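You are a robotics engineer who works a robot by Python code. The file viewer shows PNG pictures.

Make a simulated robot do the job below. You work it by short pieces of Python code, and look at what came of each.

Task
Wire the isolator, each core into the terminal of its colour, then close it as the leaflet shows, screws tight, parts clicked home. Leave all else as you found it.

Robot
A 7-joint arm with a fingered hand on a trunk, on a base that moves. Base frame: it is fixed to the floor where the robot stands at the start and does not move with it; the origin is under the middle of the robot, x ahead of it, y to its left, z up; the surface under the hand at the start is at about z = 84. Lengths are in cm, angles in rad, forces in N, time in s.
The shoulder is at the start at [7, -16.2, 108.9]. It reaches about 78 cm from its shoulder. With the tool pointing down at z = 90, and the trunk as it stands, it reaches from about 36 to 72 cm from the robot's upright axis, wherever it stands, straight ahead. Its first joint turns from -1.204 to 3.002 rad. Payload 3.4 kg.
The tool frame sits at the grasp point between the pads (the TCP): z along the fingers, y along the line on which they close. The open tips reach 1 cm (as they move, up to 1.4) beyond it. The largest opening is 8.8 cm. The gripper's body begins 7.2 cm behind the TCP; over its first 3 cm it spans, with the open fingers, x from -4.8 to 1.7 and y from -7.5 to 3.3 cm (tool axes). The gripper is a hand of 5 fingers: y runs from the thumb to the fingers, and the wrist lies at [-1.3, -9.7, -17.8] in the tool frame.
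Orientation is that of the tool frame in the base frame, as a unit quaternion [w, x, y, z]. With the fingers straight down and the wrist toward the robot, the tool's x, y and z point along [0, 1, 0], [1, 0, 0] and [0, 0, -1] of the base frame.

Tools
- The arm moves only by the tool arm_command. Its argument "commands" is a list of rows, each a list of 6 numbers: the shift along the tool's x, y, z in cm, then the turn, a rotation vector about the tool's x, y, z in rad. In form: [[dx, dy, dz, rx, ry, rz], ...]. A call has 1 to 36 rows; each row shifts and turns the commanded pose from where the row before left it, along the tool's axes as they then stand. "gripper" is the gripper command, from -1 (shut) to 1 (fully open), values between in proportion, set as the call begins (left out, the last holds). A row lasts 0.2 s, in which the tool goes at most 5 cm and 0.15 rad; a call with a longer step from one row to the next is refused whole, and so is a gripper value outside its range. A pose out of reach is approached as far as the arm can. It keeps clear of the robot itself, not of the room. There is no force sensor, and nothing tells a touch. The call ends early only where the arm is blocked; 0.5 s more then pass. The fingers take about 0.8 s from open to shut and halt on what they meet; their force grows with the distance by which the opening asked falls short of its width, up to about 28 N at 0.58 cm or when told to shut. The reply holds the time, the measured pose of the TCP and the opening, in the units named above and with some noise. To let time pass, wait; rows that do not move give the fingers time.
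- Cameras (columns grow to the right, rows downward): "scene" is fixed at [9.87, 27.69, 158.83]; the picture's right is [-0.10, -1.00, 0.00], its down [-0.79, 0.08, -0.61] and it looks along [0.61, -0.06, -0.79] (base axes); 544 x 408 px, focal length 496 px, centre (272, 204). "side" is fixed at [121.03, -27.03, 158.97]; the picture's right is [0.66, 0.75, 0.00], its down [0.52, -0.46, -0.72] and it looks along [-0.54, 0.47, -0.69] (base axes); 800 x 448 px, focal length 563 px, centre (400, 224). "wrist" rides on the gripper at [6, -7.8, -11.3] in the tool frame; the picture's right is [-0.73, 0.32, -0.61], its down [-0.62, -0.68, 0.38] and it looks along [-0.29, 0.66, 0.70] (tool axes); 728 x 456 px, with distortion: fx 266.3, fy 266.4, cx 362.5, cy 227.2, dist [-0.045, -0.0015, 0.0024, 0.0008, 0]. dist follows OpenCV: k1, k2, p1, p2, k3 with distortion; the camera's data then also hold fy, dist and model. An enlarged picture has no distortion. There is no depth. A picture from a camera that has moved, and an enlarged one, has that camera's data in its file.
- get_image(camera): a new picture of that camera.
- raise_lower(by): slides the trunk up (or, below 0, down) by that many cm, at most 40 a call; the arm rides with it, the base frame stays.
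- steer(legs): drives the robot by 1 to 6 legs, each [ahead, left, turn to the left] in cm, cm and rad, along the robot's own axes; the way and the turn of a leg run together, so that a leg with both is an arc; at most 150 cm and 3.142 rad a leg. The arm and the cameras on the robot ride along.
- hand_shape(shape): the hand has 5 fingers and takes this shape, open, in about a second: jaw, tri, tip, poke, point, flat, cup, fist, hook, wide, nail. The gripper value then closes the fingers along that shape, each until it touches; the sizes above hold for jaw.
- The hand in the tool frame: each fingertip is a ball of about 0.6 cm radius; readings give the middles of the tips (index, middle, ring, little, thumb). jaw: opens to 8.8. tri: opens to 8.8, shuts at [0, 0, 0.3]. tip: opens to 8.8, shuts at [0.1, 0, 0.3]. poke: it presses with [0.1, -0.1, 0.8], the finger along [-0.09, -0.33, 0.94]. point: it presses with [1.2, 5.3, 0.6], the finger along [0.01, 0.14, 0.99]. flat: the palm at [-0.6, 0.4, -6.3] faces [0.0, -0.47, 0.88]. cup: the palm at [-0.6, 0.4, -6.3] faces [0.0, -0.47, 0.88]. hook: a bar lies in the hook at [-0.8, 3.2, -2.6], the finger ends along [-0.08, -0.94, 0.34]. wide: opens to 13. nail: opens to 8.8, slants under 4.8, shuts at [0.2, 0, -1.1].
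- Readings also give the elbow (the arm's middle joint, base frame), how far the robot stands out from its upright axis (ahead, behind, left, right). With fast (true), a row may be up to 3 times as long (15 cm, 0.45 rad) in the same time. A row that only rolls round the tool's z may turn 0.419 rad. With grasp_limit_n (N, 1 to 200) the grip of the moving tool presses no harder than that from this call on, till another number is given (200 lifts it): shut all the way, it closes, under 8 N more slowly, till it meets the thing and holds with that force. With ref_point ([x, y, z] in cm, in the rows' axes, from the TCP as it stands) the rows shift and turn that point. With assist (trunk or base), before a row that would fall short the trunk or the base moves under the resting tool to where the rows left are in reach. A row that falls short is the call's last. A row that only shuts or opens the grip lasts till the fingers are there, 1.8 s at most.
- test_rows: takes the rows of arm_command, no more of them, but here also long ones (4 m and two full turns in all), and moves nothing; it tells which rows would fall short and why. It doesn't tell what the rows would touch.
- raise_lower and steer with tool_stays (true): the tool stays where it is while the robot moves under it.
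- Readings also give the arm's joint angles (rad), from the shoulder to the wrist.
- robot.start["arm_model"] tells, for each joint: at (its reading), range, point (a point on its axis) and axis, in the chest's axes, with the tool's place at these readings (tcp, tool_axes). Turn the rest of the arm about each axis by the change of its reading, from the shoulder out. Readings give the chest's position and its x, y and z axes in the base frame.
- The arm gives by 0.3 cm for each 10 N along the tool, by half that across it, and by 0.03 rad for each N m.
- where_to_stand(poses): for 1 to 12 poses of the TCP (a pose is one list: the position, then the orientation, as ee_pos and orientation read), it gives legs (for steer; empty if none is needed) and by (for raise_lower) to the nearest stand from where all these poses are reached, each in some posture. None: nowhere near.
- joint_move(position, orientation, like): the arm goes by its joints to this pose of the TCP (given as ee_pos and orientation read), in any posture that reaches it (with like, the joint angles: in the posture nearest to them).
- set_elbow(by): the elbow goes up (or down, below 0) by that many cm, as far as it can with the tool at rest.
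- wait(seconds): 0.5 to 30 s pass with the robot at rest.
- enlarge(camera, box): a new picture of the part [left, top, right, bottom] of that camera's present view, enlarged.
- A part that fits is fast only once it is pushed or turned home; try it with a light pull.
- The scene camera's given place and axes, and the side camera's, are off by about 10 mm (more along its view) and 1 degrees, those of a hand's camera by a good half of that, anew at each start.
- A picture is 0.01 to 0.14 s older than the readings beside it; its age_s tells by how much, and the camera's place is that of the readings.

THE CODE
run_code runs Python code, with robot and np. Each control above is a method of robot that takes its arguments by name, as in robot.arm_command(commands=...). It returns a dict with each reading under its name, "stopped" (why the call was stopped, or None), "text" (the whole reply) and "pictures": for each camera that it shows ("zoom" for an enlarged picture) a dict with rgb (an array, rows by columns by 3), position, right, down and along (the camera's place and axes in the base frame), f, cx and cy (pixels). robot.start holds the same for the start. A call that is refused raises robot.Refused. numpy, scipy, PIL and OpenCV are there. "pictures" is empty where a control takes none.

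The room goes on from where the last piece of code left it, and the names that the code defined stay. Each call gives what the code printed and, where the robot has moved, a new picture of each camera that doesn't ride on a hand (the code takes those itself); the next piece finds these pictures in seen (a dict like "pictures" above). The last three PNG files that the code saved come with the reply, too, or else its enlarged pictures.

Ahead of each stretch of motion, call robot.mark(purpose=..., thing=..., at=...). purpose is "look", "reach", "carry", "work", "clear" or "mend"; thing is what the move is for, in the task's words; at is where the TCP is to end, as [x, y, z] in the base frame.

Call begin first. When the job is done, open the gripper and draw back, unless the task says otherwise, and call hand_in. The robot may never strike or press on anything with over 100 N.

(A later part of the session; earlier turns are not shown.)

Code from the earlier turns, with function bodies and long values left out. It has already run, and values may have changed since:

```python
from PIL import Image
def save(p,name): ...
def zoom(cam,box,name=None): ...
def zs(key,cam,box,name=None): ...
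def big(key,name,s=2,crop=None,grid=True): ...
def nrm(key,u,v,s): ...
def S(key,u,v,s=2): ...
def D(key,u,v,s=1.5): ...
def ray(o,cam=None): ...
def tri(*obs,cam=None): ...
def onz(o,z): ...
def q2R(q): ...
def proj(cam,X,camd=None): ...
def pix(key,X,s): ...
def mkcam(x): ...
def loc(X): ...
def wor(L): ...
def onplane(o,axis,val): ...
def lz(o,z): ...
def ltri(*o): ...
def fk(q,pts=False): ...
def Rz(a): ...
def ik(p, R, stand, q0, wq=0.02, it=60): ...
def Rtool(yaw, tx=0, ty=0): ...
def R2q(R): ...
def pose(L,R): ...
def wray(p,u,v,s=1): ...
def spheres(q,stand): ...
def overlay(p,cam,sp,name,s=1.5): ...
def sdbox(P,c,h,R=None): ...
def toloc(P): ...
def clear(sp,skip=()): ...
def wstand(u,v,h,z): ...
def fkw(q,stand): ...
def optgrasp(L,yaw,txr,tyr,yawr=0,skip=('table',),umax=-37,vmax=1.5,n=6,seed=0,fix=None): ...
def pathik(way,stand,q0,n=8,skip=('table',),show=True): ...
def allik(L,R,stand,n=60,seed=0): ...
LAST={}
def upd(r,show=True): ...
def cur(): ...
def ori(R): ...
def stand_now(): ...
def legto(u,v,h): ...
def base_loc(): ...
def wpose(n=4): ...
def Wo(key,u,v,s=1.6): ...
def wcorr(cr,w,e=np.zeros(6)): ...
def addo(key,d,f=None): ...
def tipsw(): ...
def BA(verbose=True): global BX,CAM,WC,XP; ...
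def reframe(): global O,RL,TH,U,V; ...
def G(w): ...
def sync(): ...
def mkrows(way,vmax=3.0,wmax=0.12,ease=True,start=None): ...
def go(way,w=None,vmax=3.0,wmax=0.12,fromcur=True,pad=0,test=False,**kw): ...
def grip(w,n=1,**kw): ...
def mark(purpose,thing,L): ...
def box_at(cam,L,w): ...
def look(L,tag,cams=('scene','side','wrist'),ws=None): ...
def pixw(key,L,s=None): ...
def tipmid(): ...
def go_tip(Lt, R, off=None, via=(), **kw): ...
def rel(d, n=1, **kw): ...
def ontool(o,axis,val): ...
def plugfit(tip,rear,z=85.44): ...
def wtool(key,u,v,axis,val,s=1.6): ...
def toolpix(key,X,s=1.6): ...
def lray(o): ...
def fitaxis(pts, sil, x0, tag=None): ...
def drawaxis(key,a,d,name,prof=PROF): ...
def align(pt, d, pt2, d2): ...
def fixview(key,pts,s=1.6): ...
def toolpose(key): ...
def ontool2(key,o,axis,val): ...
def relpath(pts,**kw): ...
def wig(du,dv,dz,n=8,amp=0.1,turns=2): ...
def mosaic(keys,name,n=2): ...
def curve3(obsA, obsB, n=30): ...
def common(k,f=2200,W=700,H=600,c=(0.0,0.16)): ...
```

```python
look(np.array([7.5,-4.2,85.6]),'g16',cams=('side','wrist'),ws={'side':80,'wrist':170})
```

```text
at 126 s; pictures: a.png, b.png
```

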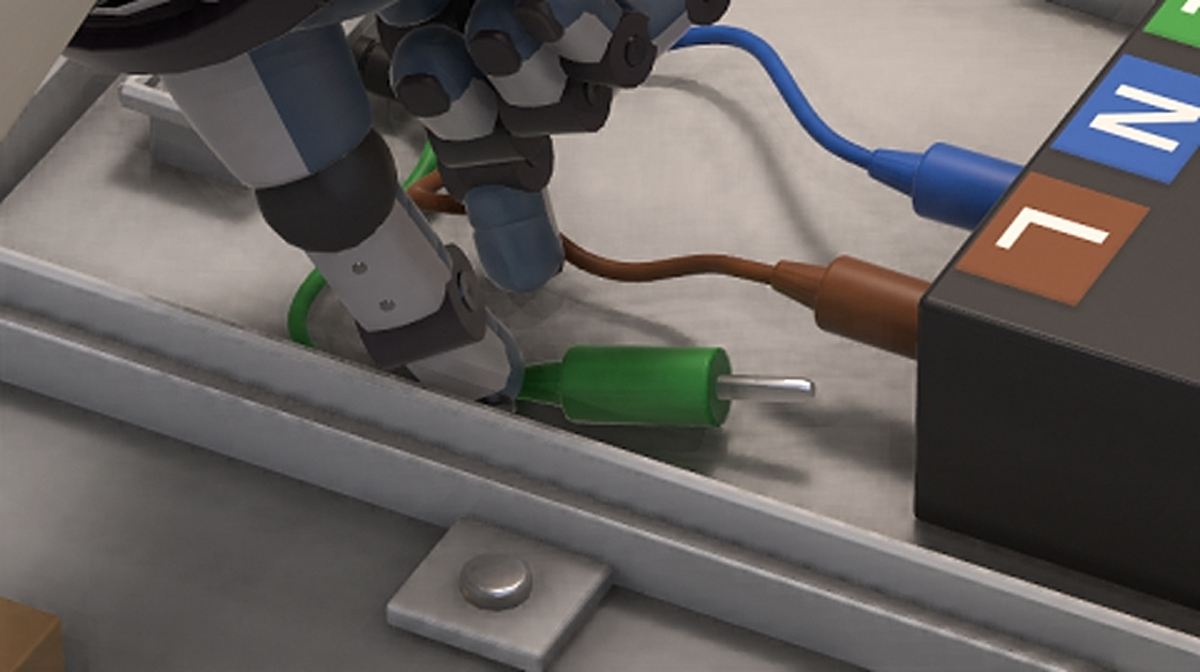

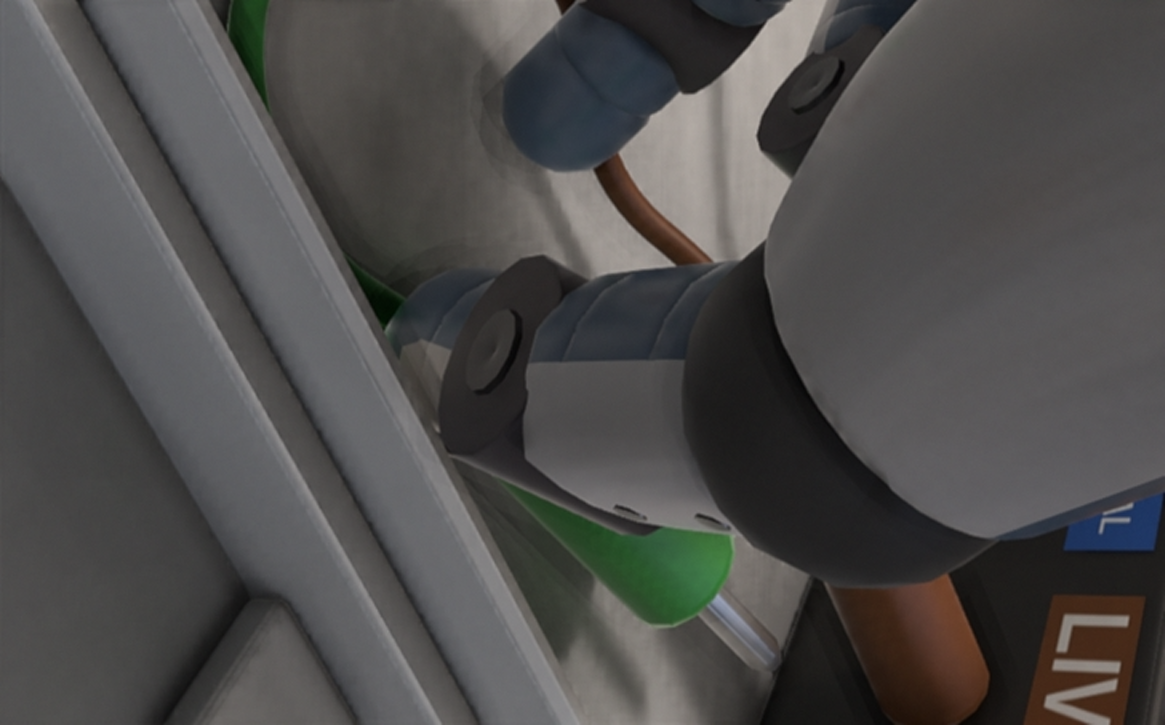

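```python
a,d=fitaxis([(4.3,D('g16_d',814,388)),(4.3,Wo('g16_w',768,660)),(2.97,D('g16_d',719,387)),(0.87,D('g16_d',573,385))],[(0.53,Wo('g16_w',560,540)),(0.53,Wo('g16_w',640,612)),(0.53,D('g16_d',640,348)),(0.53,D('g16_d',640,423))],np.array([6.5,-4.7,85.2,0.3,0.2]))
print('idx',ltri(D('g16_d',522,255),Wo('g16_w',562,112)))
print(lz(Wo('g16_w',380,298),85.05),lz(D('g16_d',298,320),85.05))
r=robot.wait(seconds=0.5);upd(r);print(LAST['fingertips'],[loc(t) for t in tipsw()])
```

```text
rear [ 6.538 -5.247 85.294] tip [10.698 -4.383 86.129] yaw,pitch [11.7 11.1] sd [1.4 1.2] res 0.057
idx (array([ 5.585, -3.29 , 85.821]), np.float64(0.004))
[ 5.762 -5.462 85.05 ] [ 3.008 -5.155 85.05 ]
t 126.6 stop None L [ 5.783 -4.333 85.903] ori [104.7  -2.4 -18.6] grip 1.07 q [ 1.39  0.8  -1.56  1.78  1.79 -0.81 -1.05] elb [-11. -36. 106.]
[[0.01, 1.16, 0.41], [-0.73, -0.34, -3.92], [-2.05, -0.54, -4.67], [-3.06, -0.71, -5.18], [-0.02, -1.34, 0.22]] [array([ 5.603, -3.165, 85.56 ]), array([ 5.369, -4.965, 89.833]), array([ 6.41 , -4.948, 90.956]), array([ 7.229, -4.944, 91.754]), array([ 6.207, -5.597, 85.644])]
at 127 s; pictures: scene, side
```

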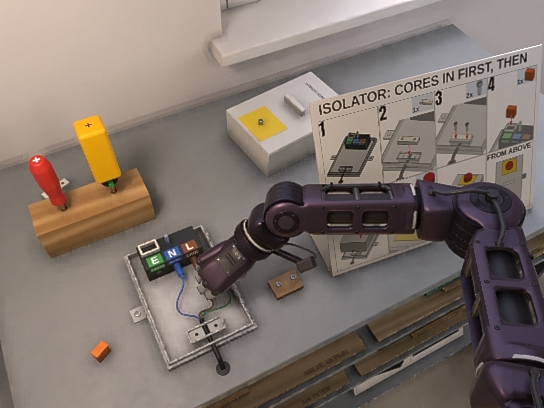

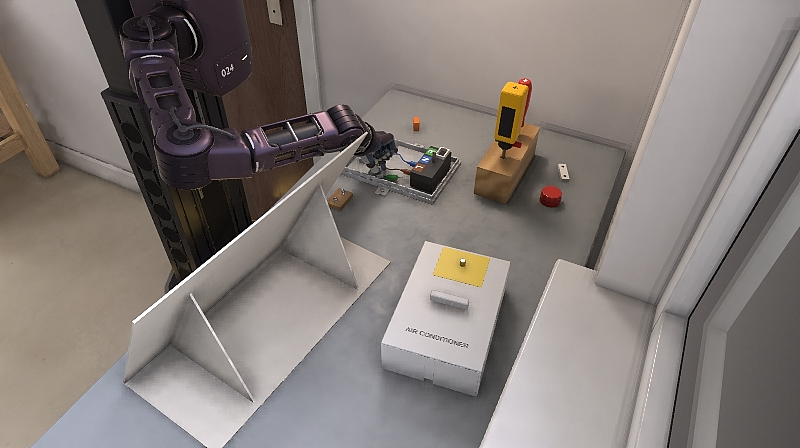

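```python
relpath([(0,0.22,-0.03),(0,0.45,-0.03),(0,0.68,-0.03),(0,0.9,-0.03),(0,0.9,0.15),(0,0.82,0.35),(0,0.55,0.42),(0.05,0.25,0.35)])
look(np.array([7.5,-4.2,85.6]),'g17',cams=('side','wrist'),ws={'side':80,'wrist':150})
print(LAST['fingertips'],tipmid())
```

```text
t 128.9 stop None L [ 5.987 -3.941 86.333] ori [104.7  -2.3 -18.7] grip 1.14 q [ 1.42  0.79 -1.58  1.78  1.81 -0.8  -1.04] elb [-11. -36. 106.]
[[0.01, 1.16, 0.41], [-0.73, -0.34, -3.92], [-2.05, -0.54, -4.67], [-3.06, -0.71, -5.18], [0.02, -1.43, 0.23]] [ 6.103 -4.037 86.02 ]
at 129 s; pictures: scene, side, a.png, b.png
```

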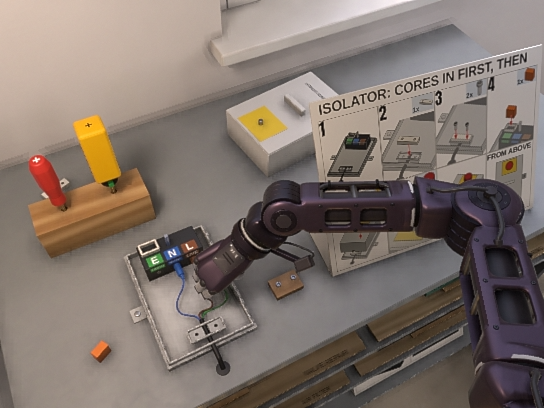

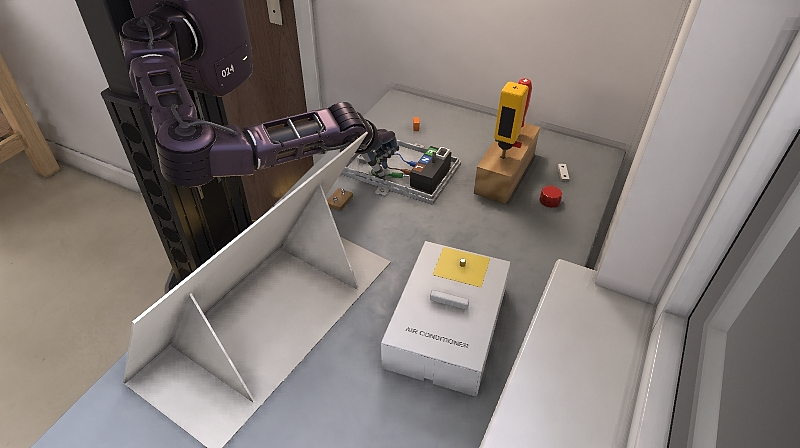

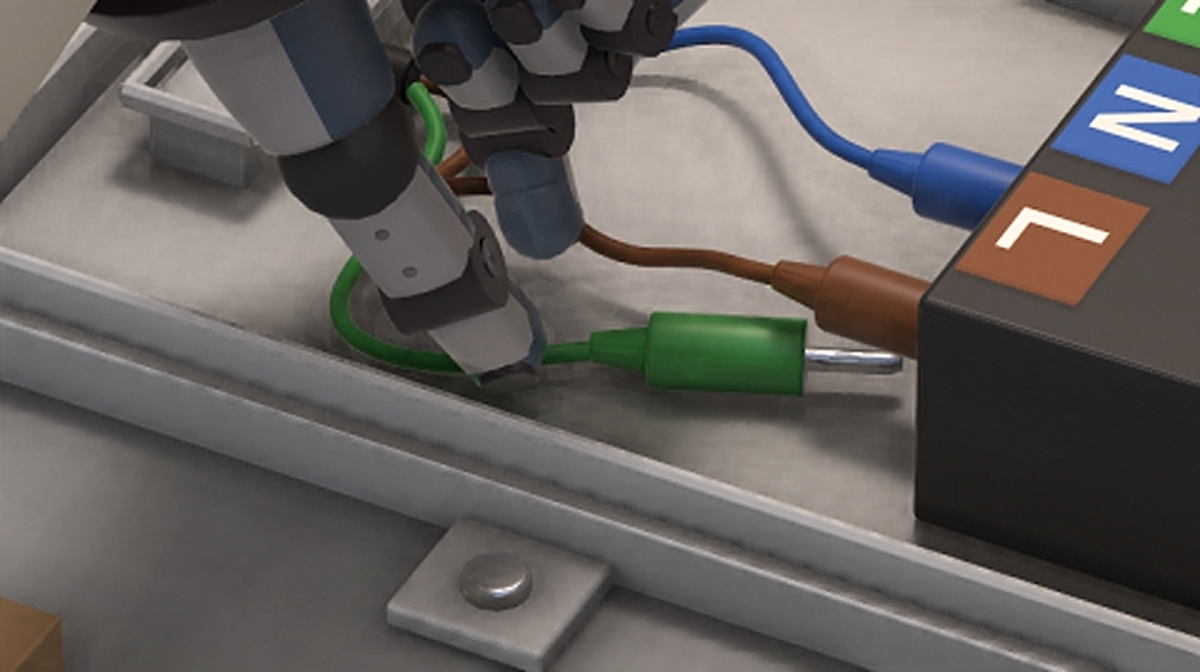

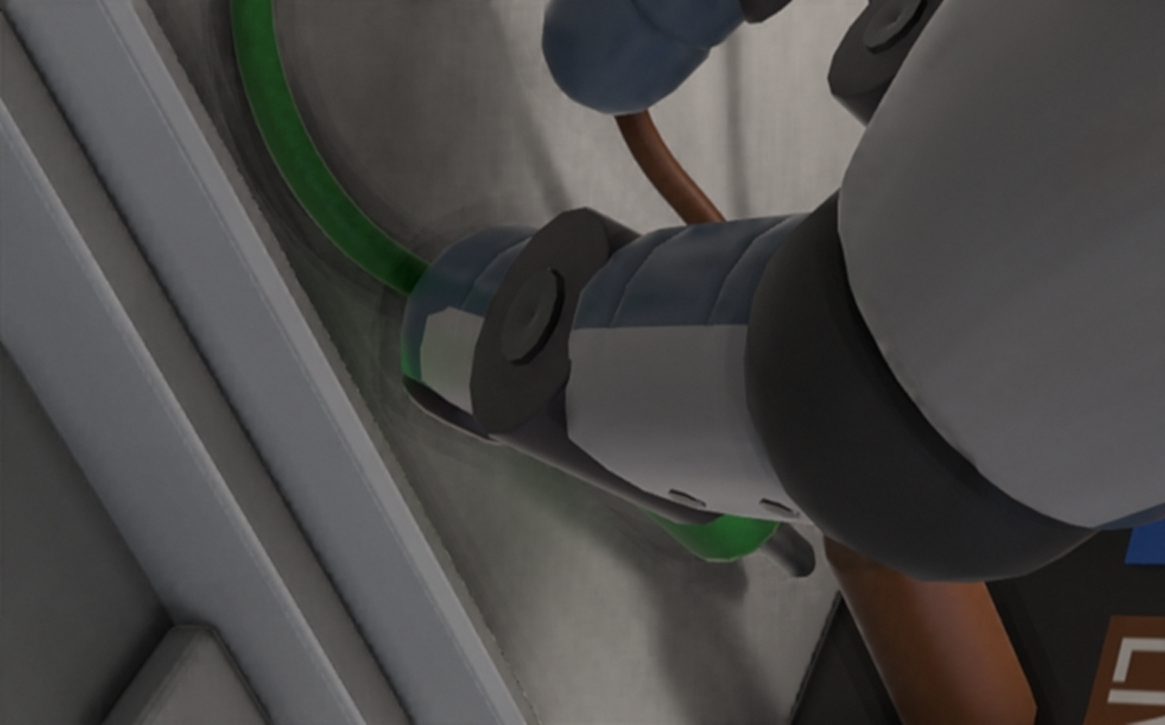

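```python
tp,e=ltri(D('g17_d',902,363),Wo('g17_w',802,566));print(tp,e)
tail=lz(D('g17_d',592,347),85.4);tp=lz(D('g17_d',902,363),85.44);print(tail,tp,np.linalg.norm(tp-tail))
dG=(tp-tail)/np.linalg.norm(tp-tail);print('yaw',np.degrees(np.arctan2(dG[1],dG[0])), tail+1.35*dG)
print('idx',ltri(D('g17_d',541,220),Wo('g17_w',610,48)))
for p in [(770,272),(700,257),(640,255),(585,236)]:
    print(p,[lz(D('g17_d',*p),z)[:2].round(2) for z in (85.1,85.6,86.1,86.6)])
print([ltri(D('g17_d',*p),Wo('g17_w',*q)) for p,q in [((585,236),(630,116)),((640,255),(670,180)),((680,256),(700,212))]])
```

```text
[11.139 -2.52  85.357] 0.021
[ 7.16  -4.191 85.4  ] [11.174 -2.582 85.44 ] 4.323976805050384
yaw 21.8451182715773 [ 8.413 -3.689 85.412]
idx (array([ 5.638, -2.828, 86.092]), np.float64(0.041))
(770, 272) [array([ 8.44, -1.22]), array([ 8.72, -1.79]), array([ 9.  , -2.36]), array([ 9.29, -2.92])]
(700, 257) [array([ 7.4 , -1.37]), array([ 7.69, -1.93]), array([ 7.98, -2.5 ]), array([ 8.27, -3.07])]
(640, 255) [array([ 6.63, -1.71]), array([ 6.92, -2.28]), array([ 7.22, -2.84]), array([ 7.51, -3.41])]
(585, 236) [array([ 5.73, -1.68]), array([ 6.03, -2.25]), array([ 6.34, -2.82]), array([ 6.64, -3.38])]
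[(array([ 6.285, -2.746, 85.957]), np.float64(0.062)), (array([ 7.061, -2.547, 85.829]), np.float64(0.006)), (array([ 7.557, -2.292, 85.796]), np.float64(0.019))]
at 129 s; pictures: none, as the robot has not moved
```

```python
tG=tail;gG=tG+1.38*dG;print(gG)
mark('reach','green core',(gG[0],gG[1],85.8))
Rg=Rtool(111,-2.5,-19)
off=np.array([0.02,-0.1,0.3])
go_tip((gG[0]+0.03,gG[1]+0.0,85.38),Rg,off=off,via=[((6.8,-4.25,85.62),Rtool(109,-2.5,-19),0.4),((7.75,-3.95,85.55),Rg,0.35)],vmax=0.3)
FT=tipsw();print(loc(FT[0]),loc(FT[4]),LAST['fingertips'])
look(np.array([8.6,-3.7,85.8]),'g18',cams=('side','wrist'),ws={'side':70,'wrist':120})
Image.fromarray(np.hstack([common('n2_w'),common('g18_w')])).save('c.png')
```

```text
[ 8.441 -3.678 85.413]
t 131.4 stop None L [ 8.076 -3.692 85.783] ori [111.   -2.7 -19.3] grip 1.38 q [ 1.37  0.72 -1.52  1.6   1.94 -0.9  -1.3 ] elb [-10. -34. 105.]
  tipmid [ 8.199 -3.715 85.472] aim [ 8.471 -3.678 85.38 ]
[ 7.772 -2.548 85.447] [ 8.626 -4.882 85.498] [[0.01, 1.16, 0.41], [-0.73, -0.34, -3.92], [-2.05, -0.54, -4.67], [-3.06, -0.71, -5.18], [-0.01, -1.32, 0.24]]
at 131 s; pictures: scene, side, a.png, b.png, c.png
```

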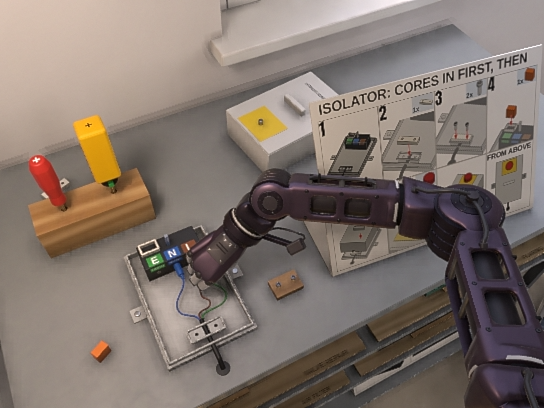

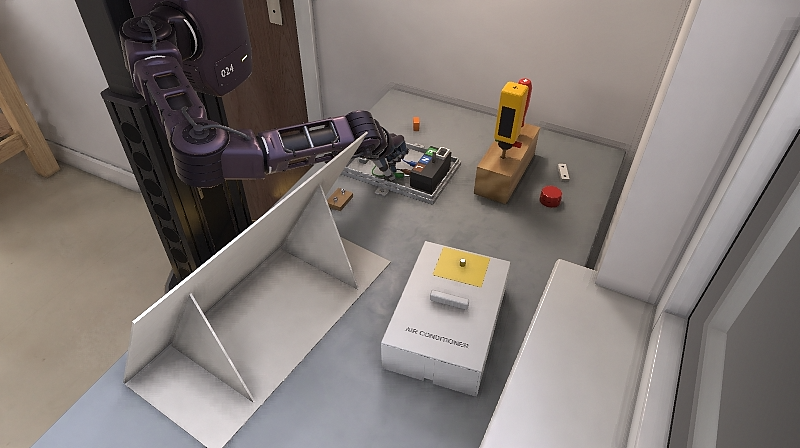

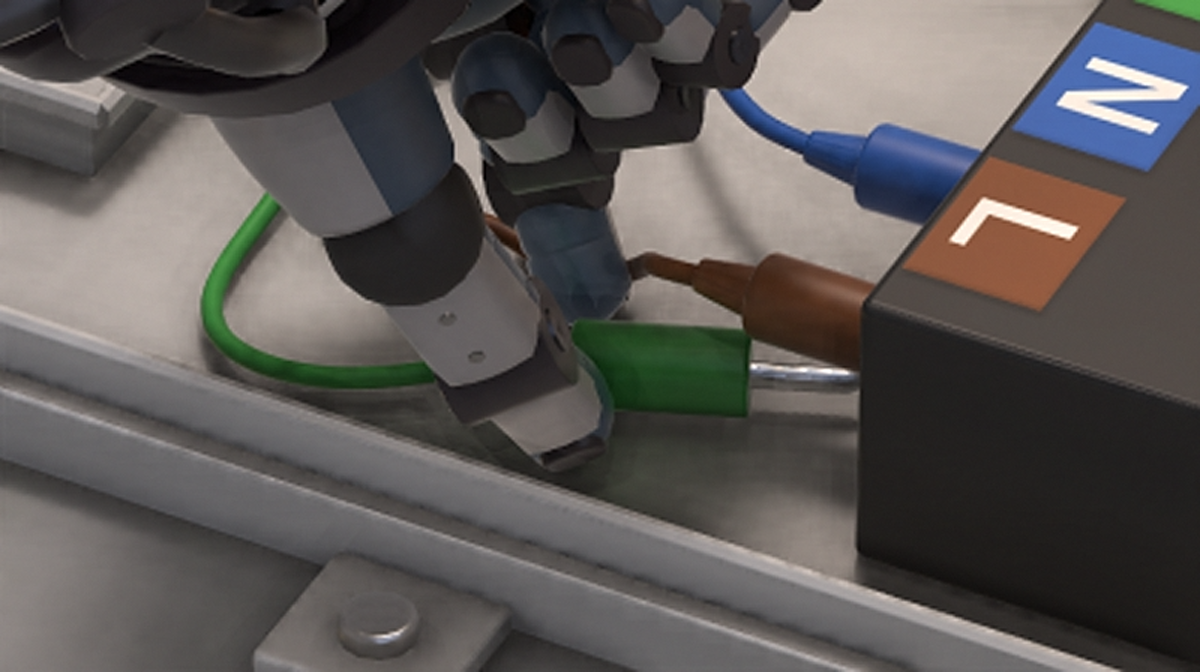

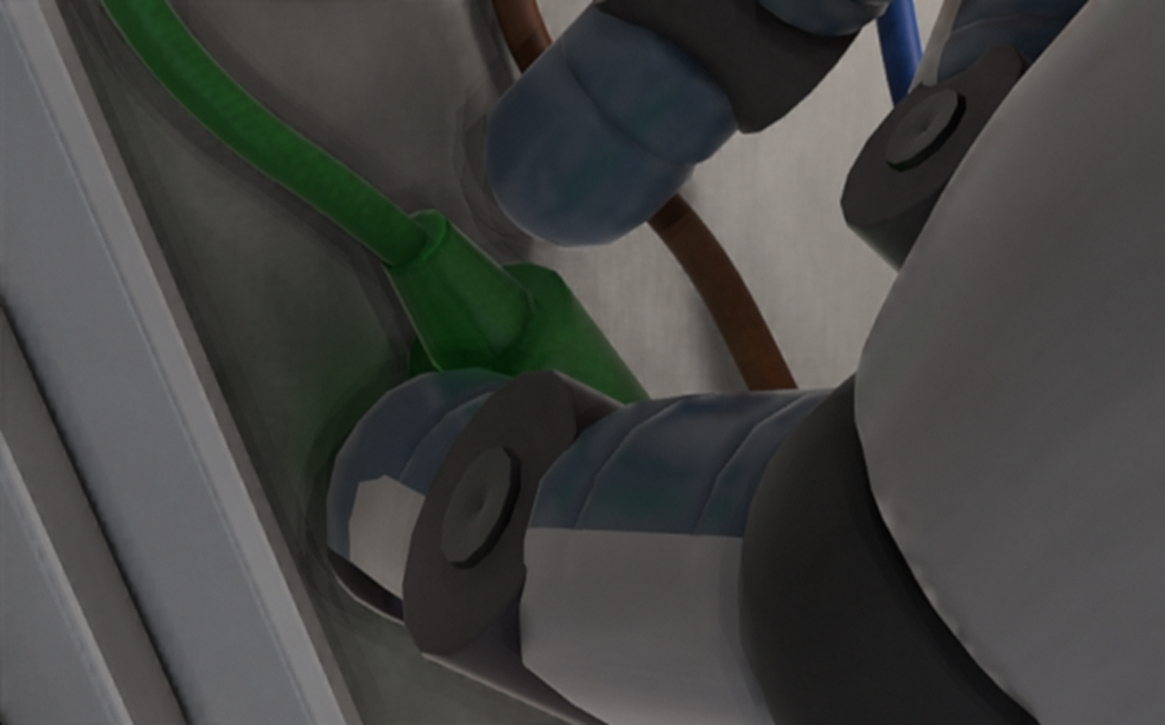

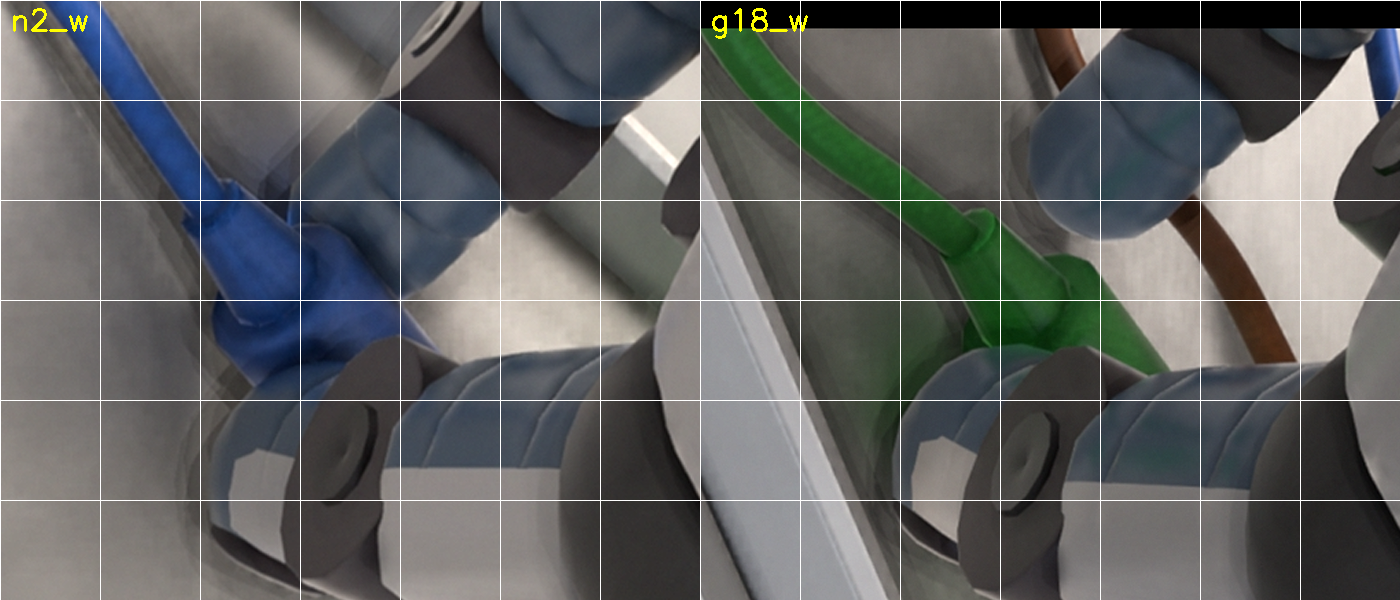

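```python
relpath([(0.2,0.02,0.03),(0.42,0.04,0.0)])
FT=tipsw();print(loc(FT[0]),loc(FT[4]),LAST['fingertips'])
look(np.array([8.6,-3.7,85.8]),'g19',cams=('side','wrist'),ws={'side':70,'wrist':120})
Image.fromarray(np.hstack([common('n2_w'),common('g19_w')])).save('c.png')
```

```text
t 132.2 stop None L [ 8.546 -3.571 85.783] ori [111.   -2.7 -19.3] grip 1.72 q [ 1.37  0.71 -1.51  1.57  1.95 -0.92 -1.32] elb [-10. -34. 105.]
[ 8.213 -2.274 85.591] [ 9.181 -4.807 85.346] [[-0.06, 1.32, 0.29], [-0.73, -0.34, -3.92], [-2.05, -0.54, -4.67], [-3.06, -0.71, -5.18], [-0.02, -1.4, 0.4]]
at 132 s; pictures: scene, side, a.png, b.png, c.png
```

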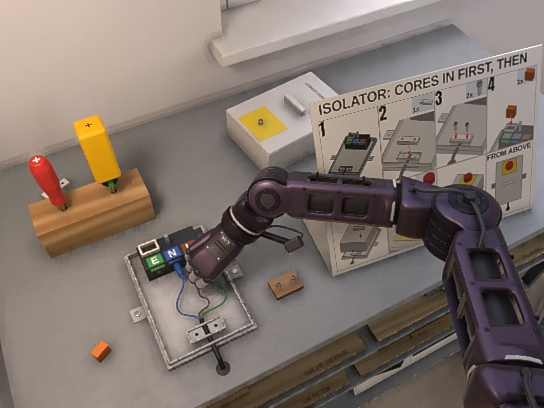

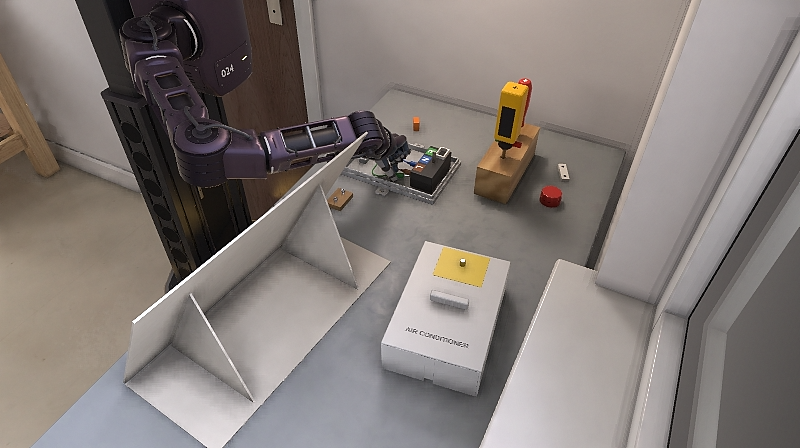

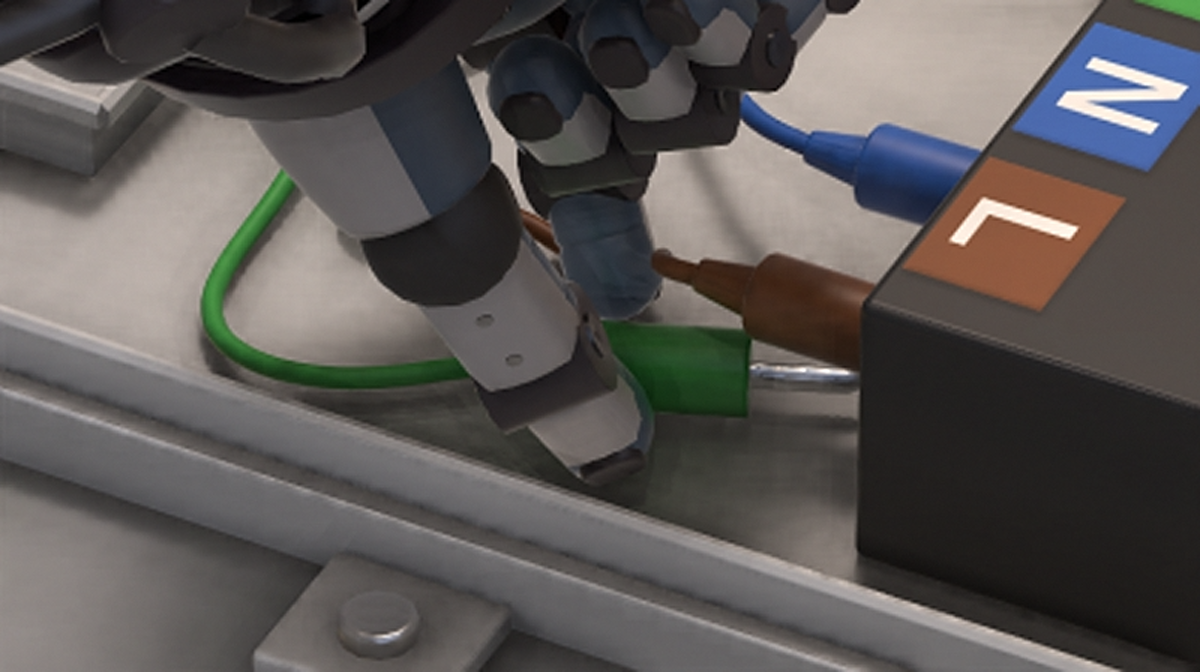

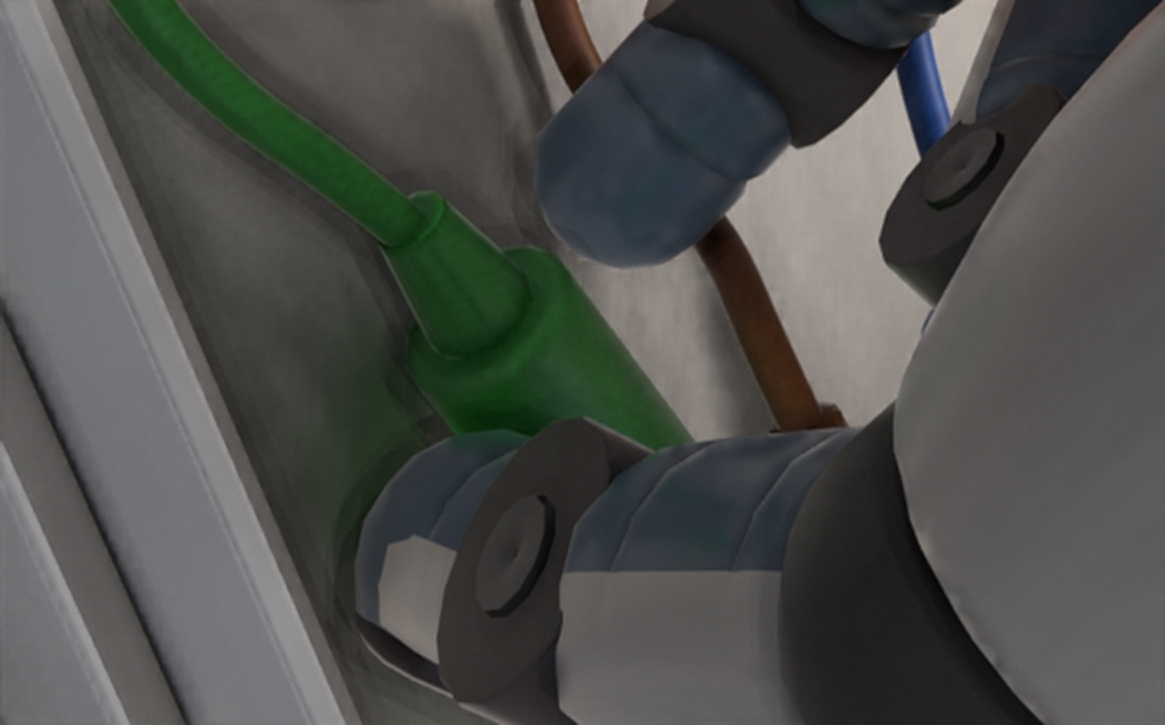

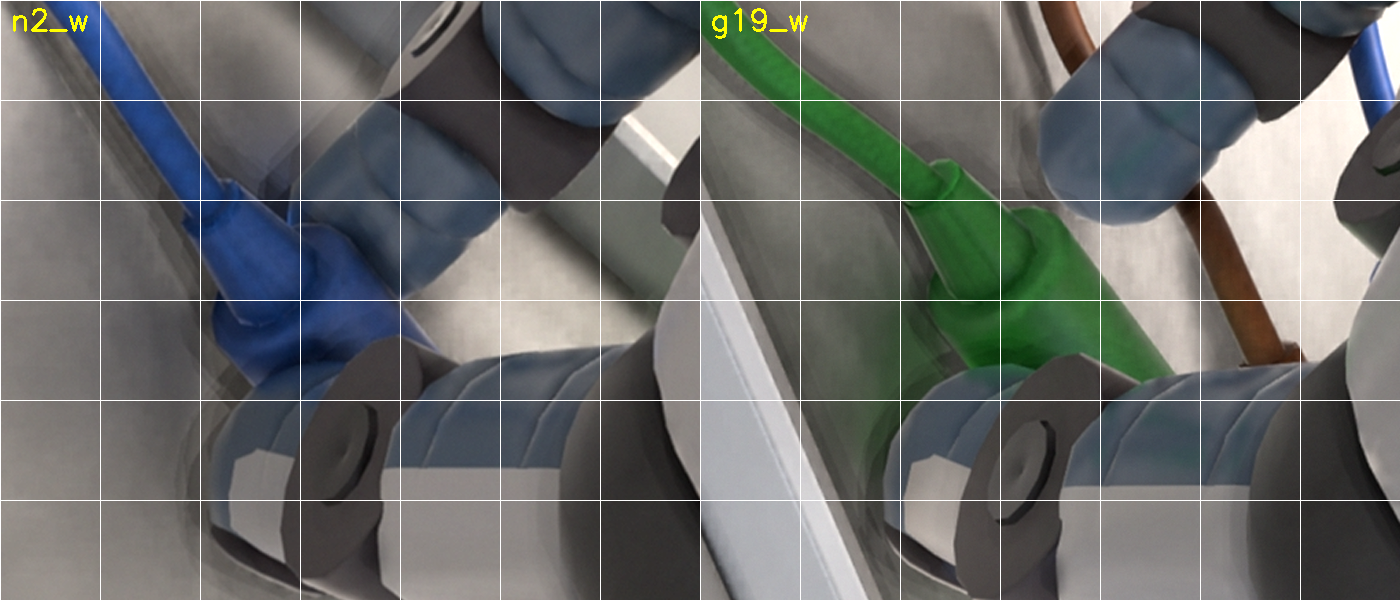

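```python
r=grip(0,n=3,grasp_limit_n=5)
look(np.array([8.6,-3.7,85.8]),'g20',cams=('side','wrist'),ws={'side':70,'wrist':120})
Image.fromarray(np.hstack([common('n2_w'),common('g20_w')])).save('c.png')
```

```text
t 133.8 stop None L [ 8.423 -3.661 85.773] ori [111.   -2.7 -19.3] grip 0.0 q [ 1.37  0.71 -1.51  1.57  1.95 -0.92 -1.32] elb [-10. -34. 105.]
tips [[8.29, -2.65, 85.41], [8.95, -4.3, 85.53]] [-0.09, 0.97, 0.46] [-0.18, -0.8, 0.28]
at 134 s; pictures: scene, side, a.png, b.png, c.png
```

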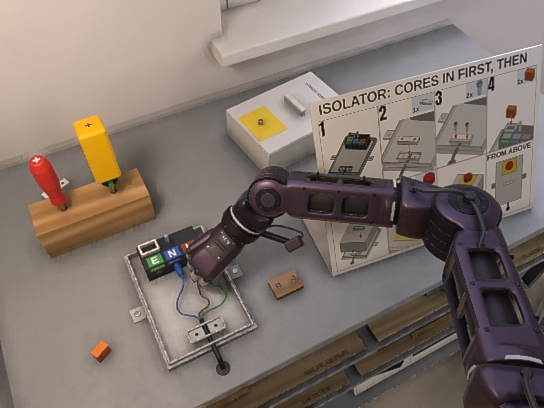

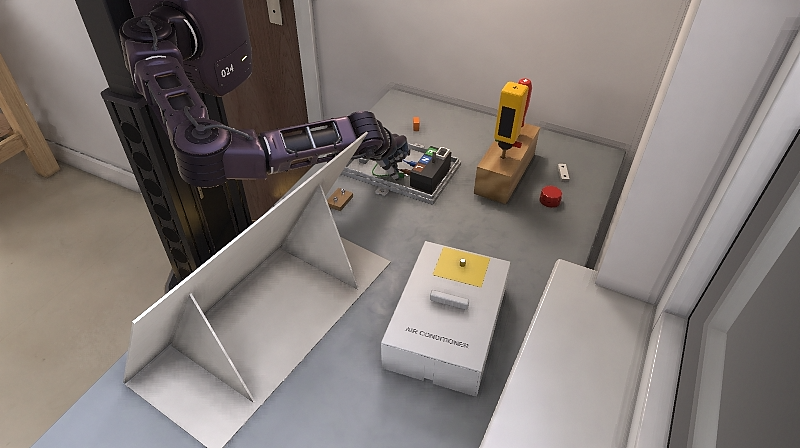

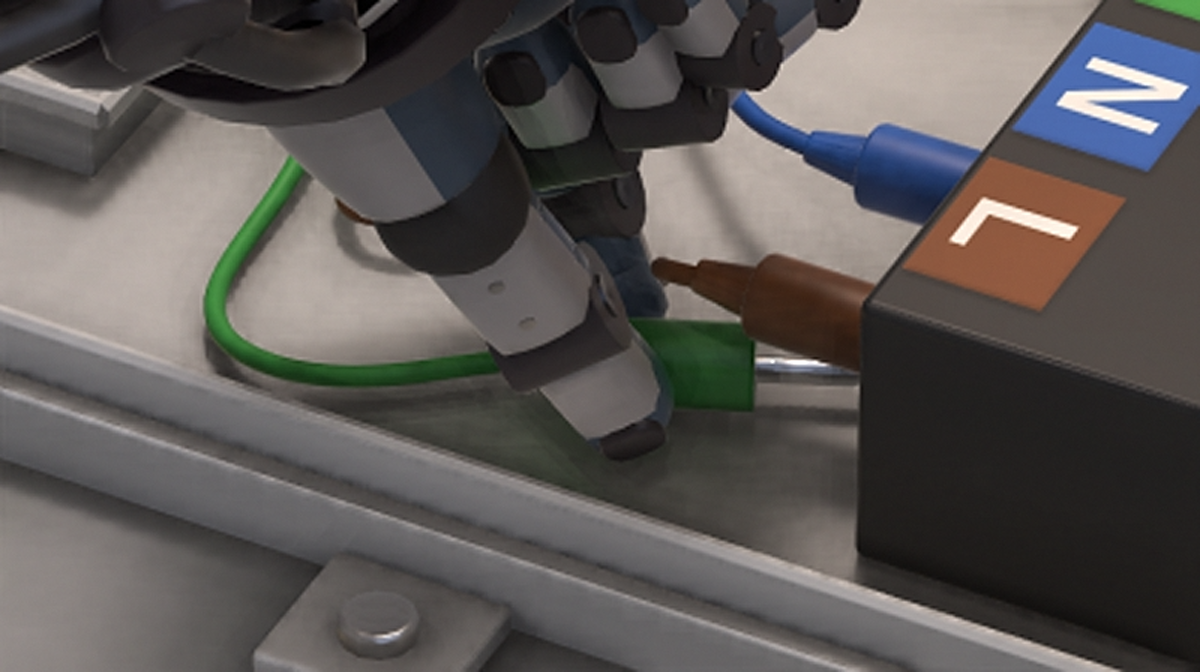

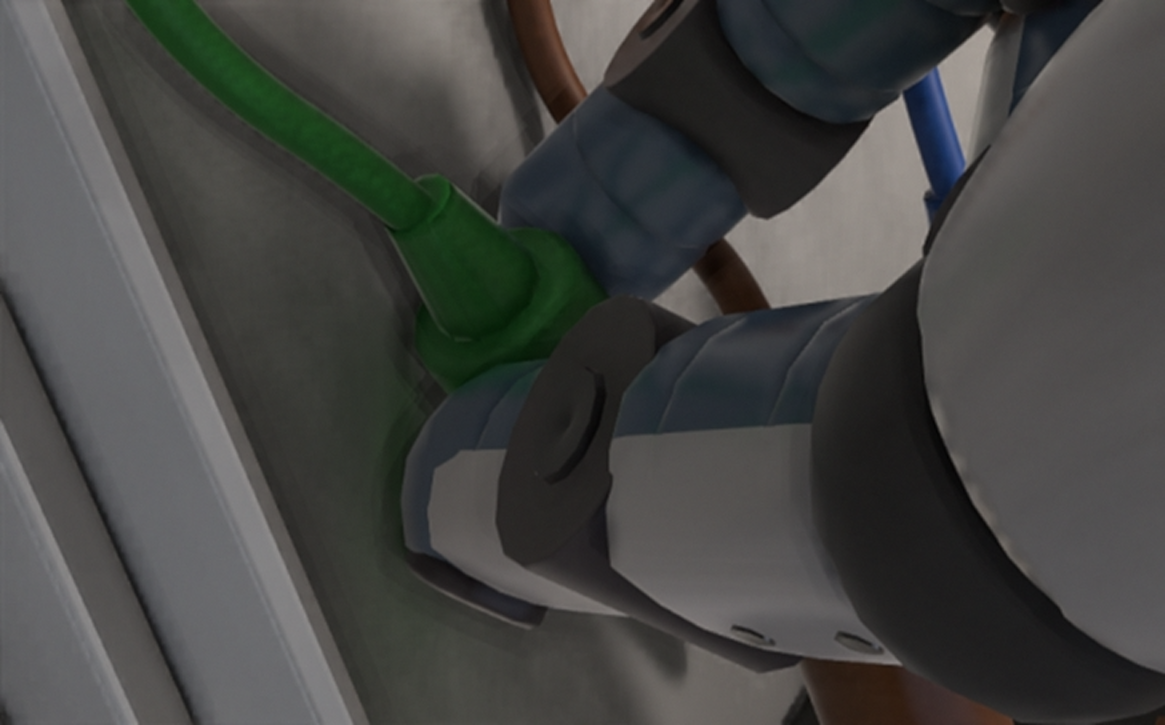

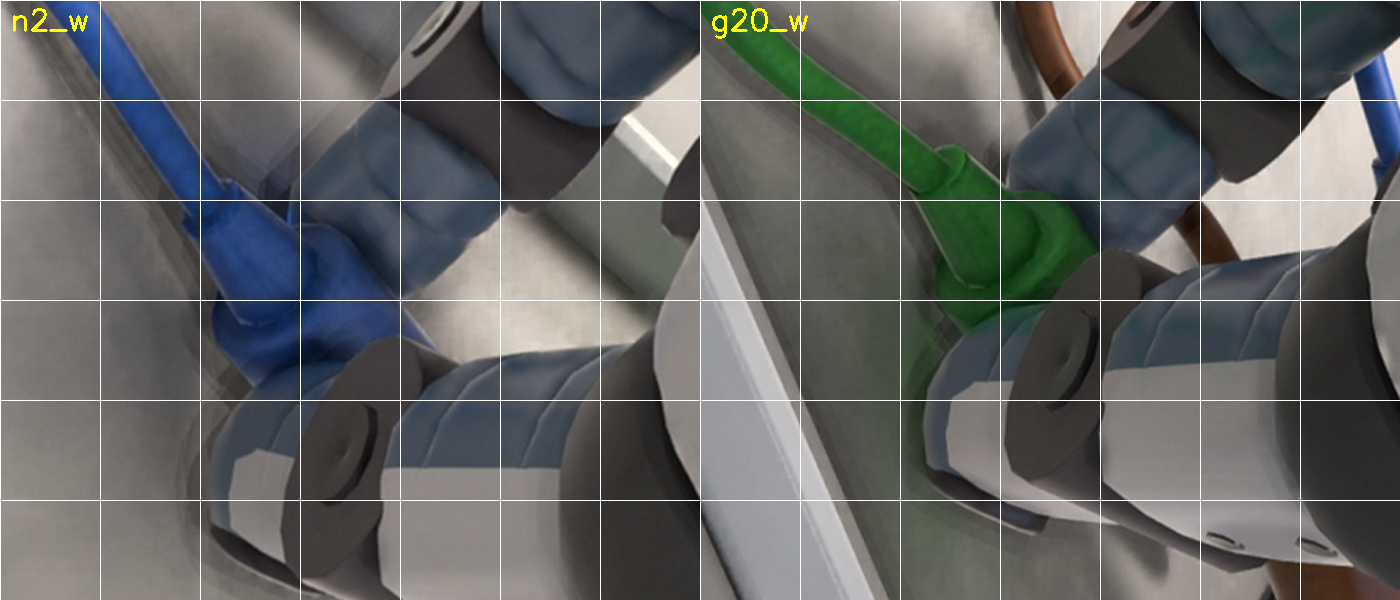

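```python
r=robot.wait(seconds=1.5);upd(r);print(LAST['fingertips'])
look(np.array([8.6,-3.7,85.8]),'g21',cams=('side','wrist'),ws={'side':70,'wrist':120})
Image.fromarray(np.hstack([common('n2_w'),common('g21_w')])).save('c.png')
```

```text
t 135.3 stop None L [ 8.423 -3.661 85.773] ori [111.   -2.9 -19.2] grip 0.0 q [ 1.37  0.71 -1.51  1.57  1.95 -0.92 -1.32] elb [-10. -34. 105.]
[[-0.09, 0.97, 0.46], [-0.67, -0.25, -4.77], [-2.05, -0.41, -5.39], [-3.06, -0.56, -5.83], [-0.18, -0.8, 0.28]]
at 135 s; pictures: scene, side, a.png, b.png, c.png
```

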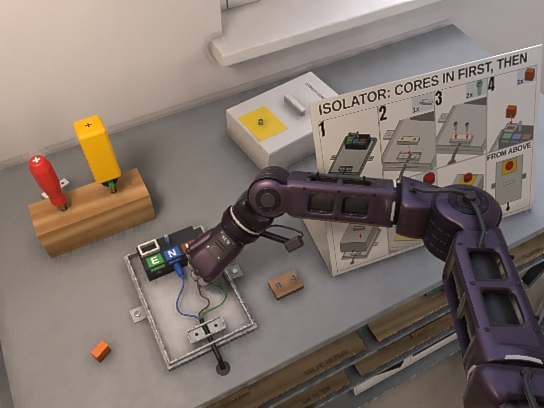

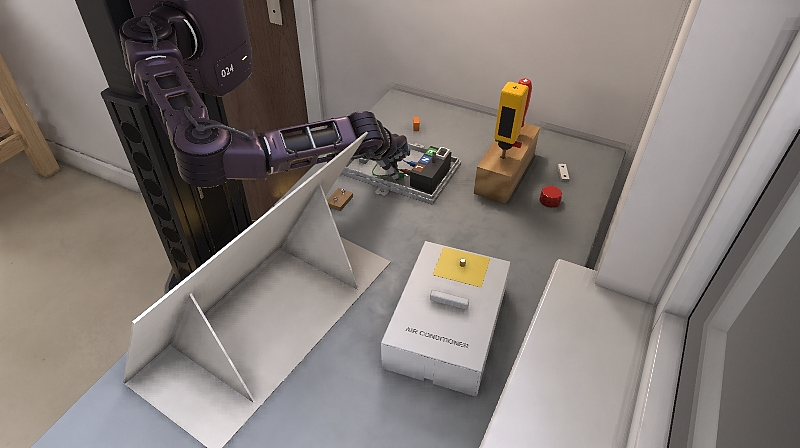

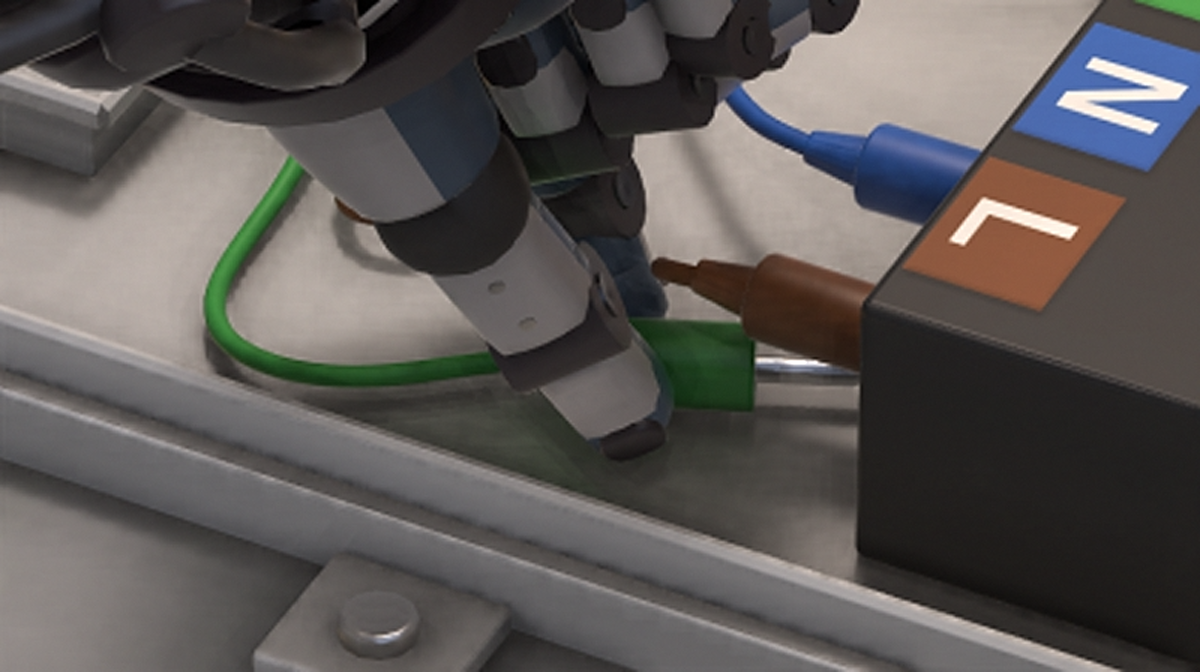

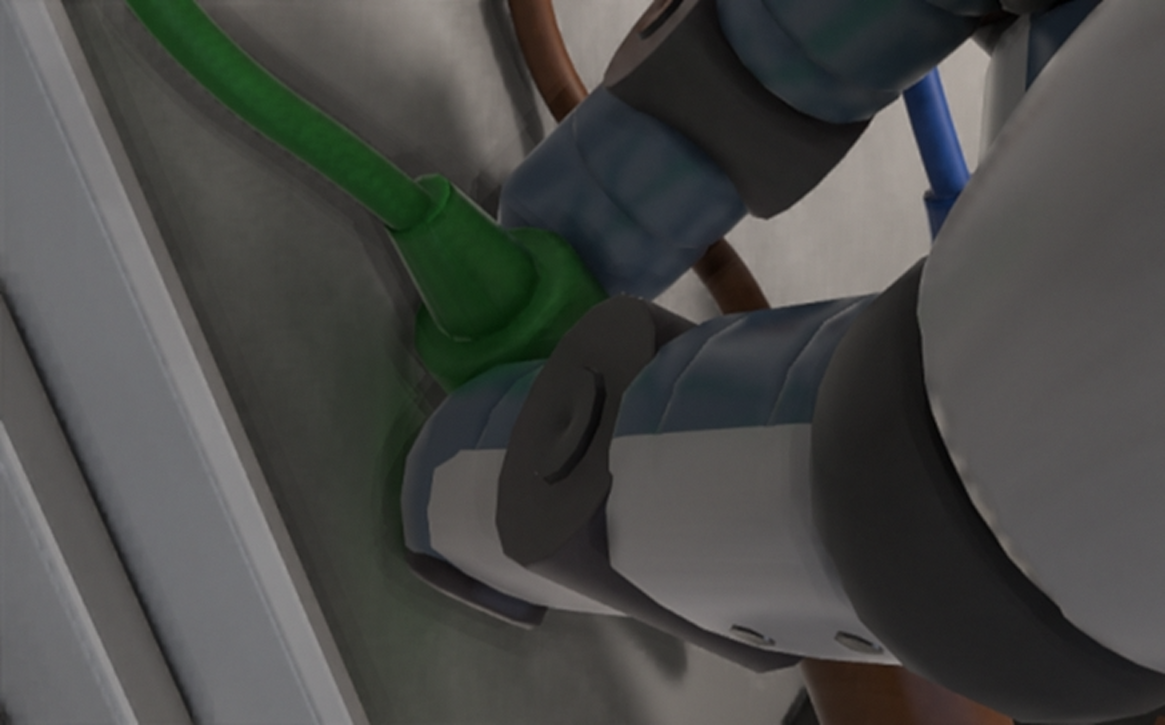

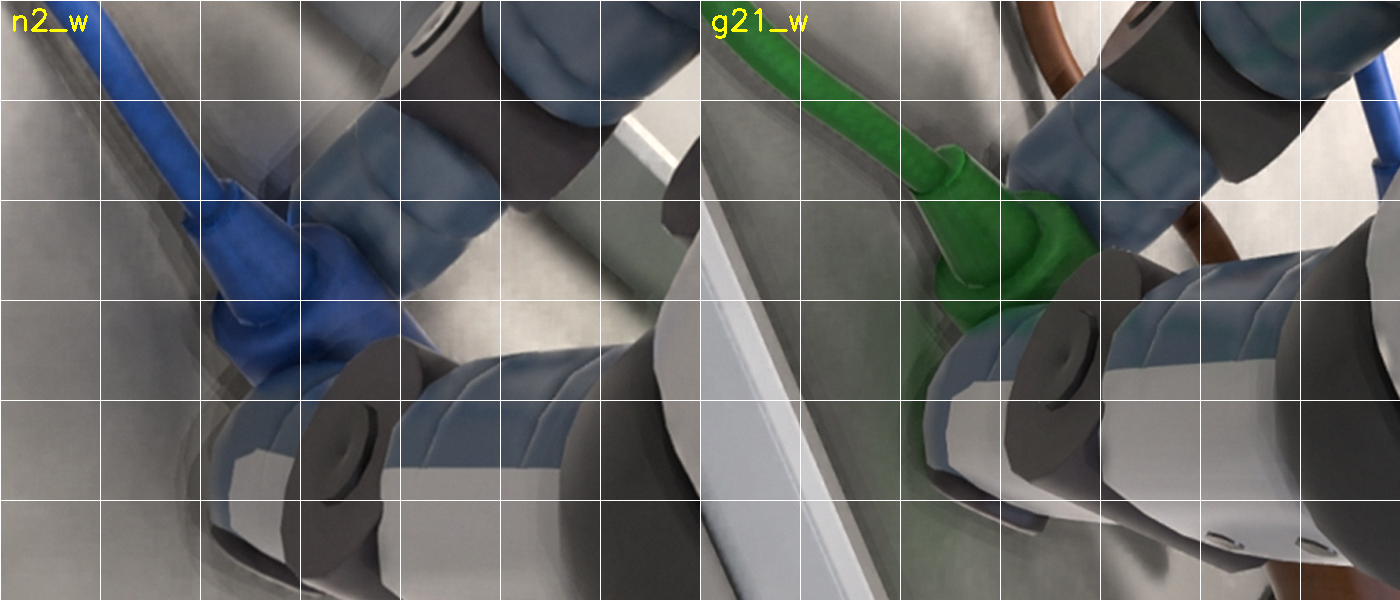

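```python
r=upd(robot.arm_command(commands=[[0.]*6]*3,grasp_limit_n=4));print(LAST['fingertips']);print(r['text'])
look(np.array([8.6,-3.7,85.8]),'g22',cams=('side','wrist'),ws={'side':70,'wrist':120})
Image.fromarray(np.hstack([common('n2_w'),common('g22_w')])).save('c.png')
```

```text
t 136.1 stop None L [ 8.451 -3.673 85.793] ori [111.   -2.9 -19.3] grip 0.0 q [ 1.37  0.71 -1.51  1.57  1.95 -0.92 -1.32] elb [-10. -34. 105.]
[[0.05, 1.02, 0.42], [-0.71, -0.25, -4.68], [-2.19, -0.4, -5.27], [-3.06, -0.56, -5.83], [-0.15, -0.8, 0.47]]
time: 136.1
ee_pos: [51.45, 32.67, 85.68]
orientation: [0.147, -0.359, 0.918, 0.085]
grip_width: 0.0
shape: tip
fingertips: [[0.05, 1.02, 0.42], [-0.71, -0.25, -4.68], [-2.19, -0.4, -5.27], [-3.06, -0.56, -5.83], [-0.15, -0.8, 0.47]]
joint angles: [1.372, 0.707, -1.511, 1.573, 1.951, -0.915, -1.319]
elbow: [45.94, -2.48, 104.78]
joints allow a turn about the tool's z of: [0.524, -2.269]
trunk travel left (down, up): [-58.1, 35.9]
robot x, y, heading: [2.18, 14.21, 0.442]
stands out: [56.2, 26.1, 26.1, 40.9]
chest position: [2.54, 14.33, 109.5]
chest axes: [[0.9028, 0.43, -0.0002], [-0.43, 0.9028, 0.0016], [0.0008, -0.0014, 1.0]]
at 136 s; pictures: scene, side, a.png, b.png, c.png
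```

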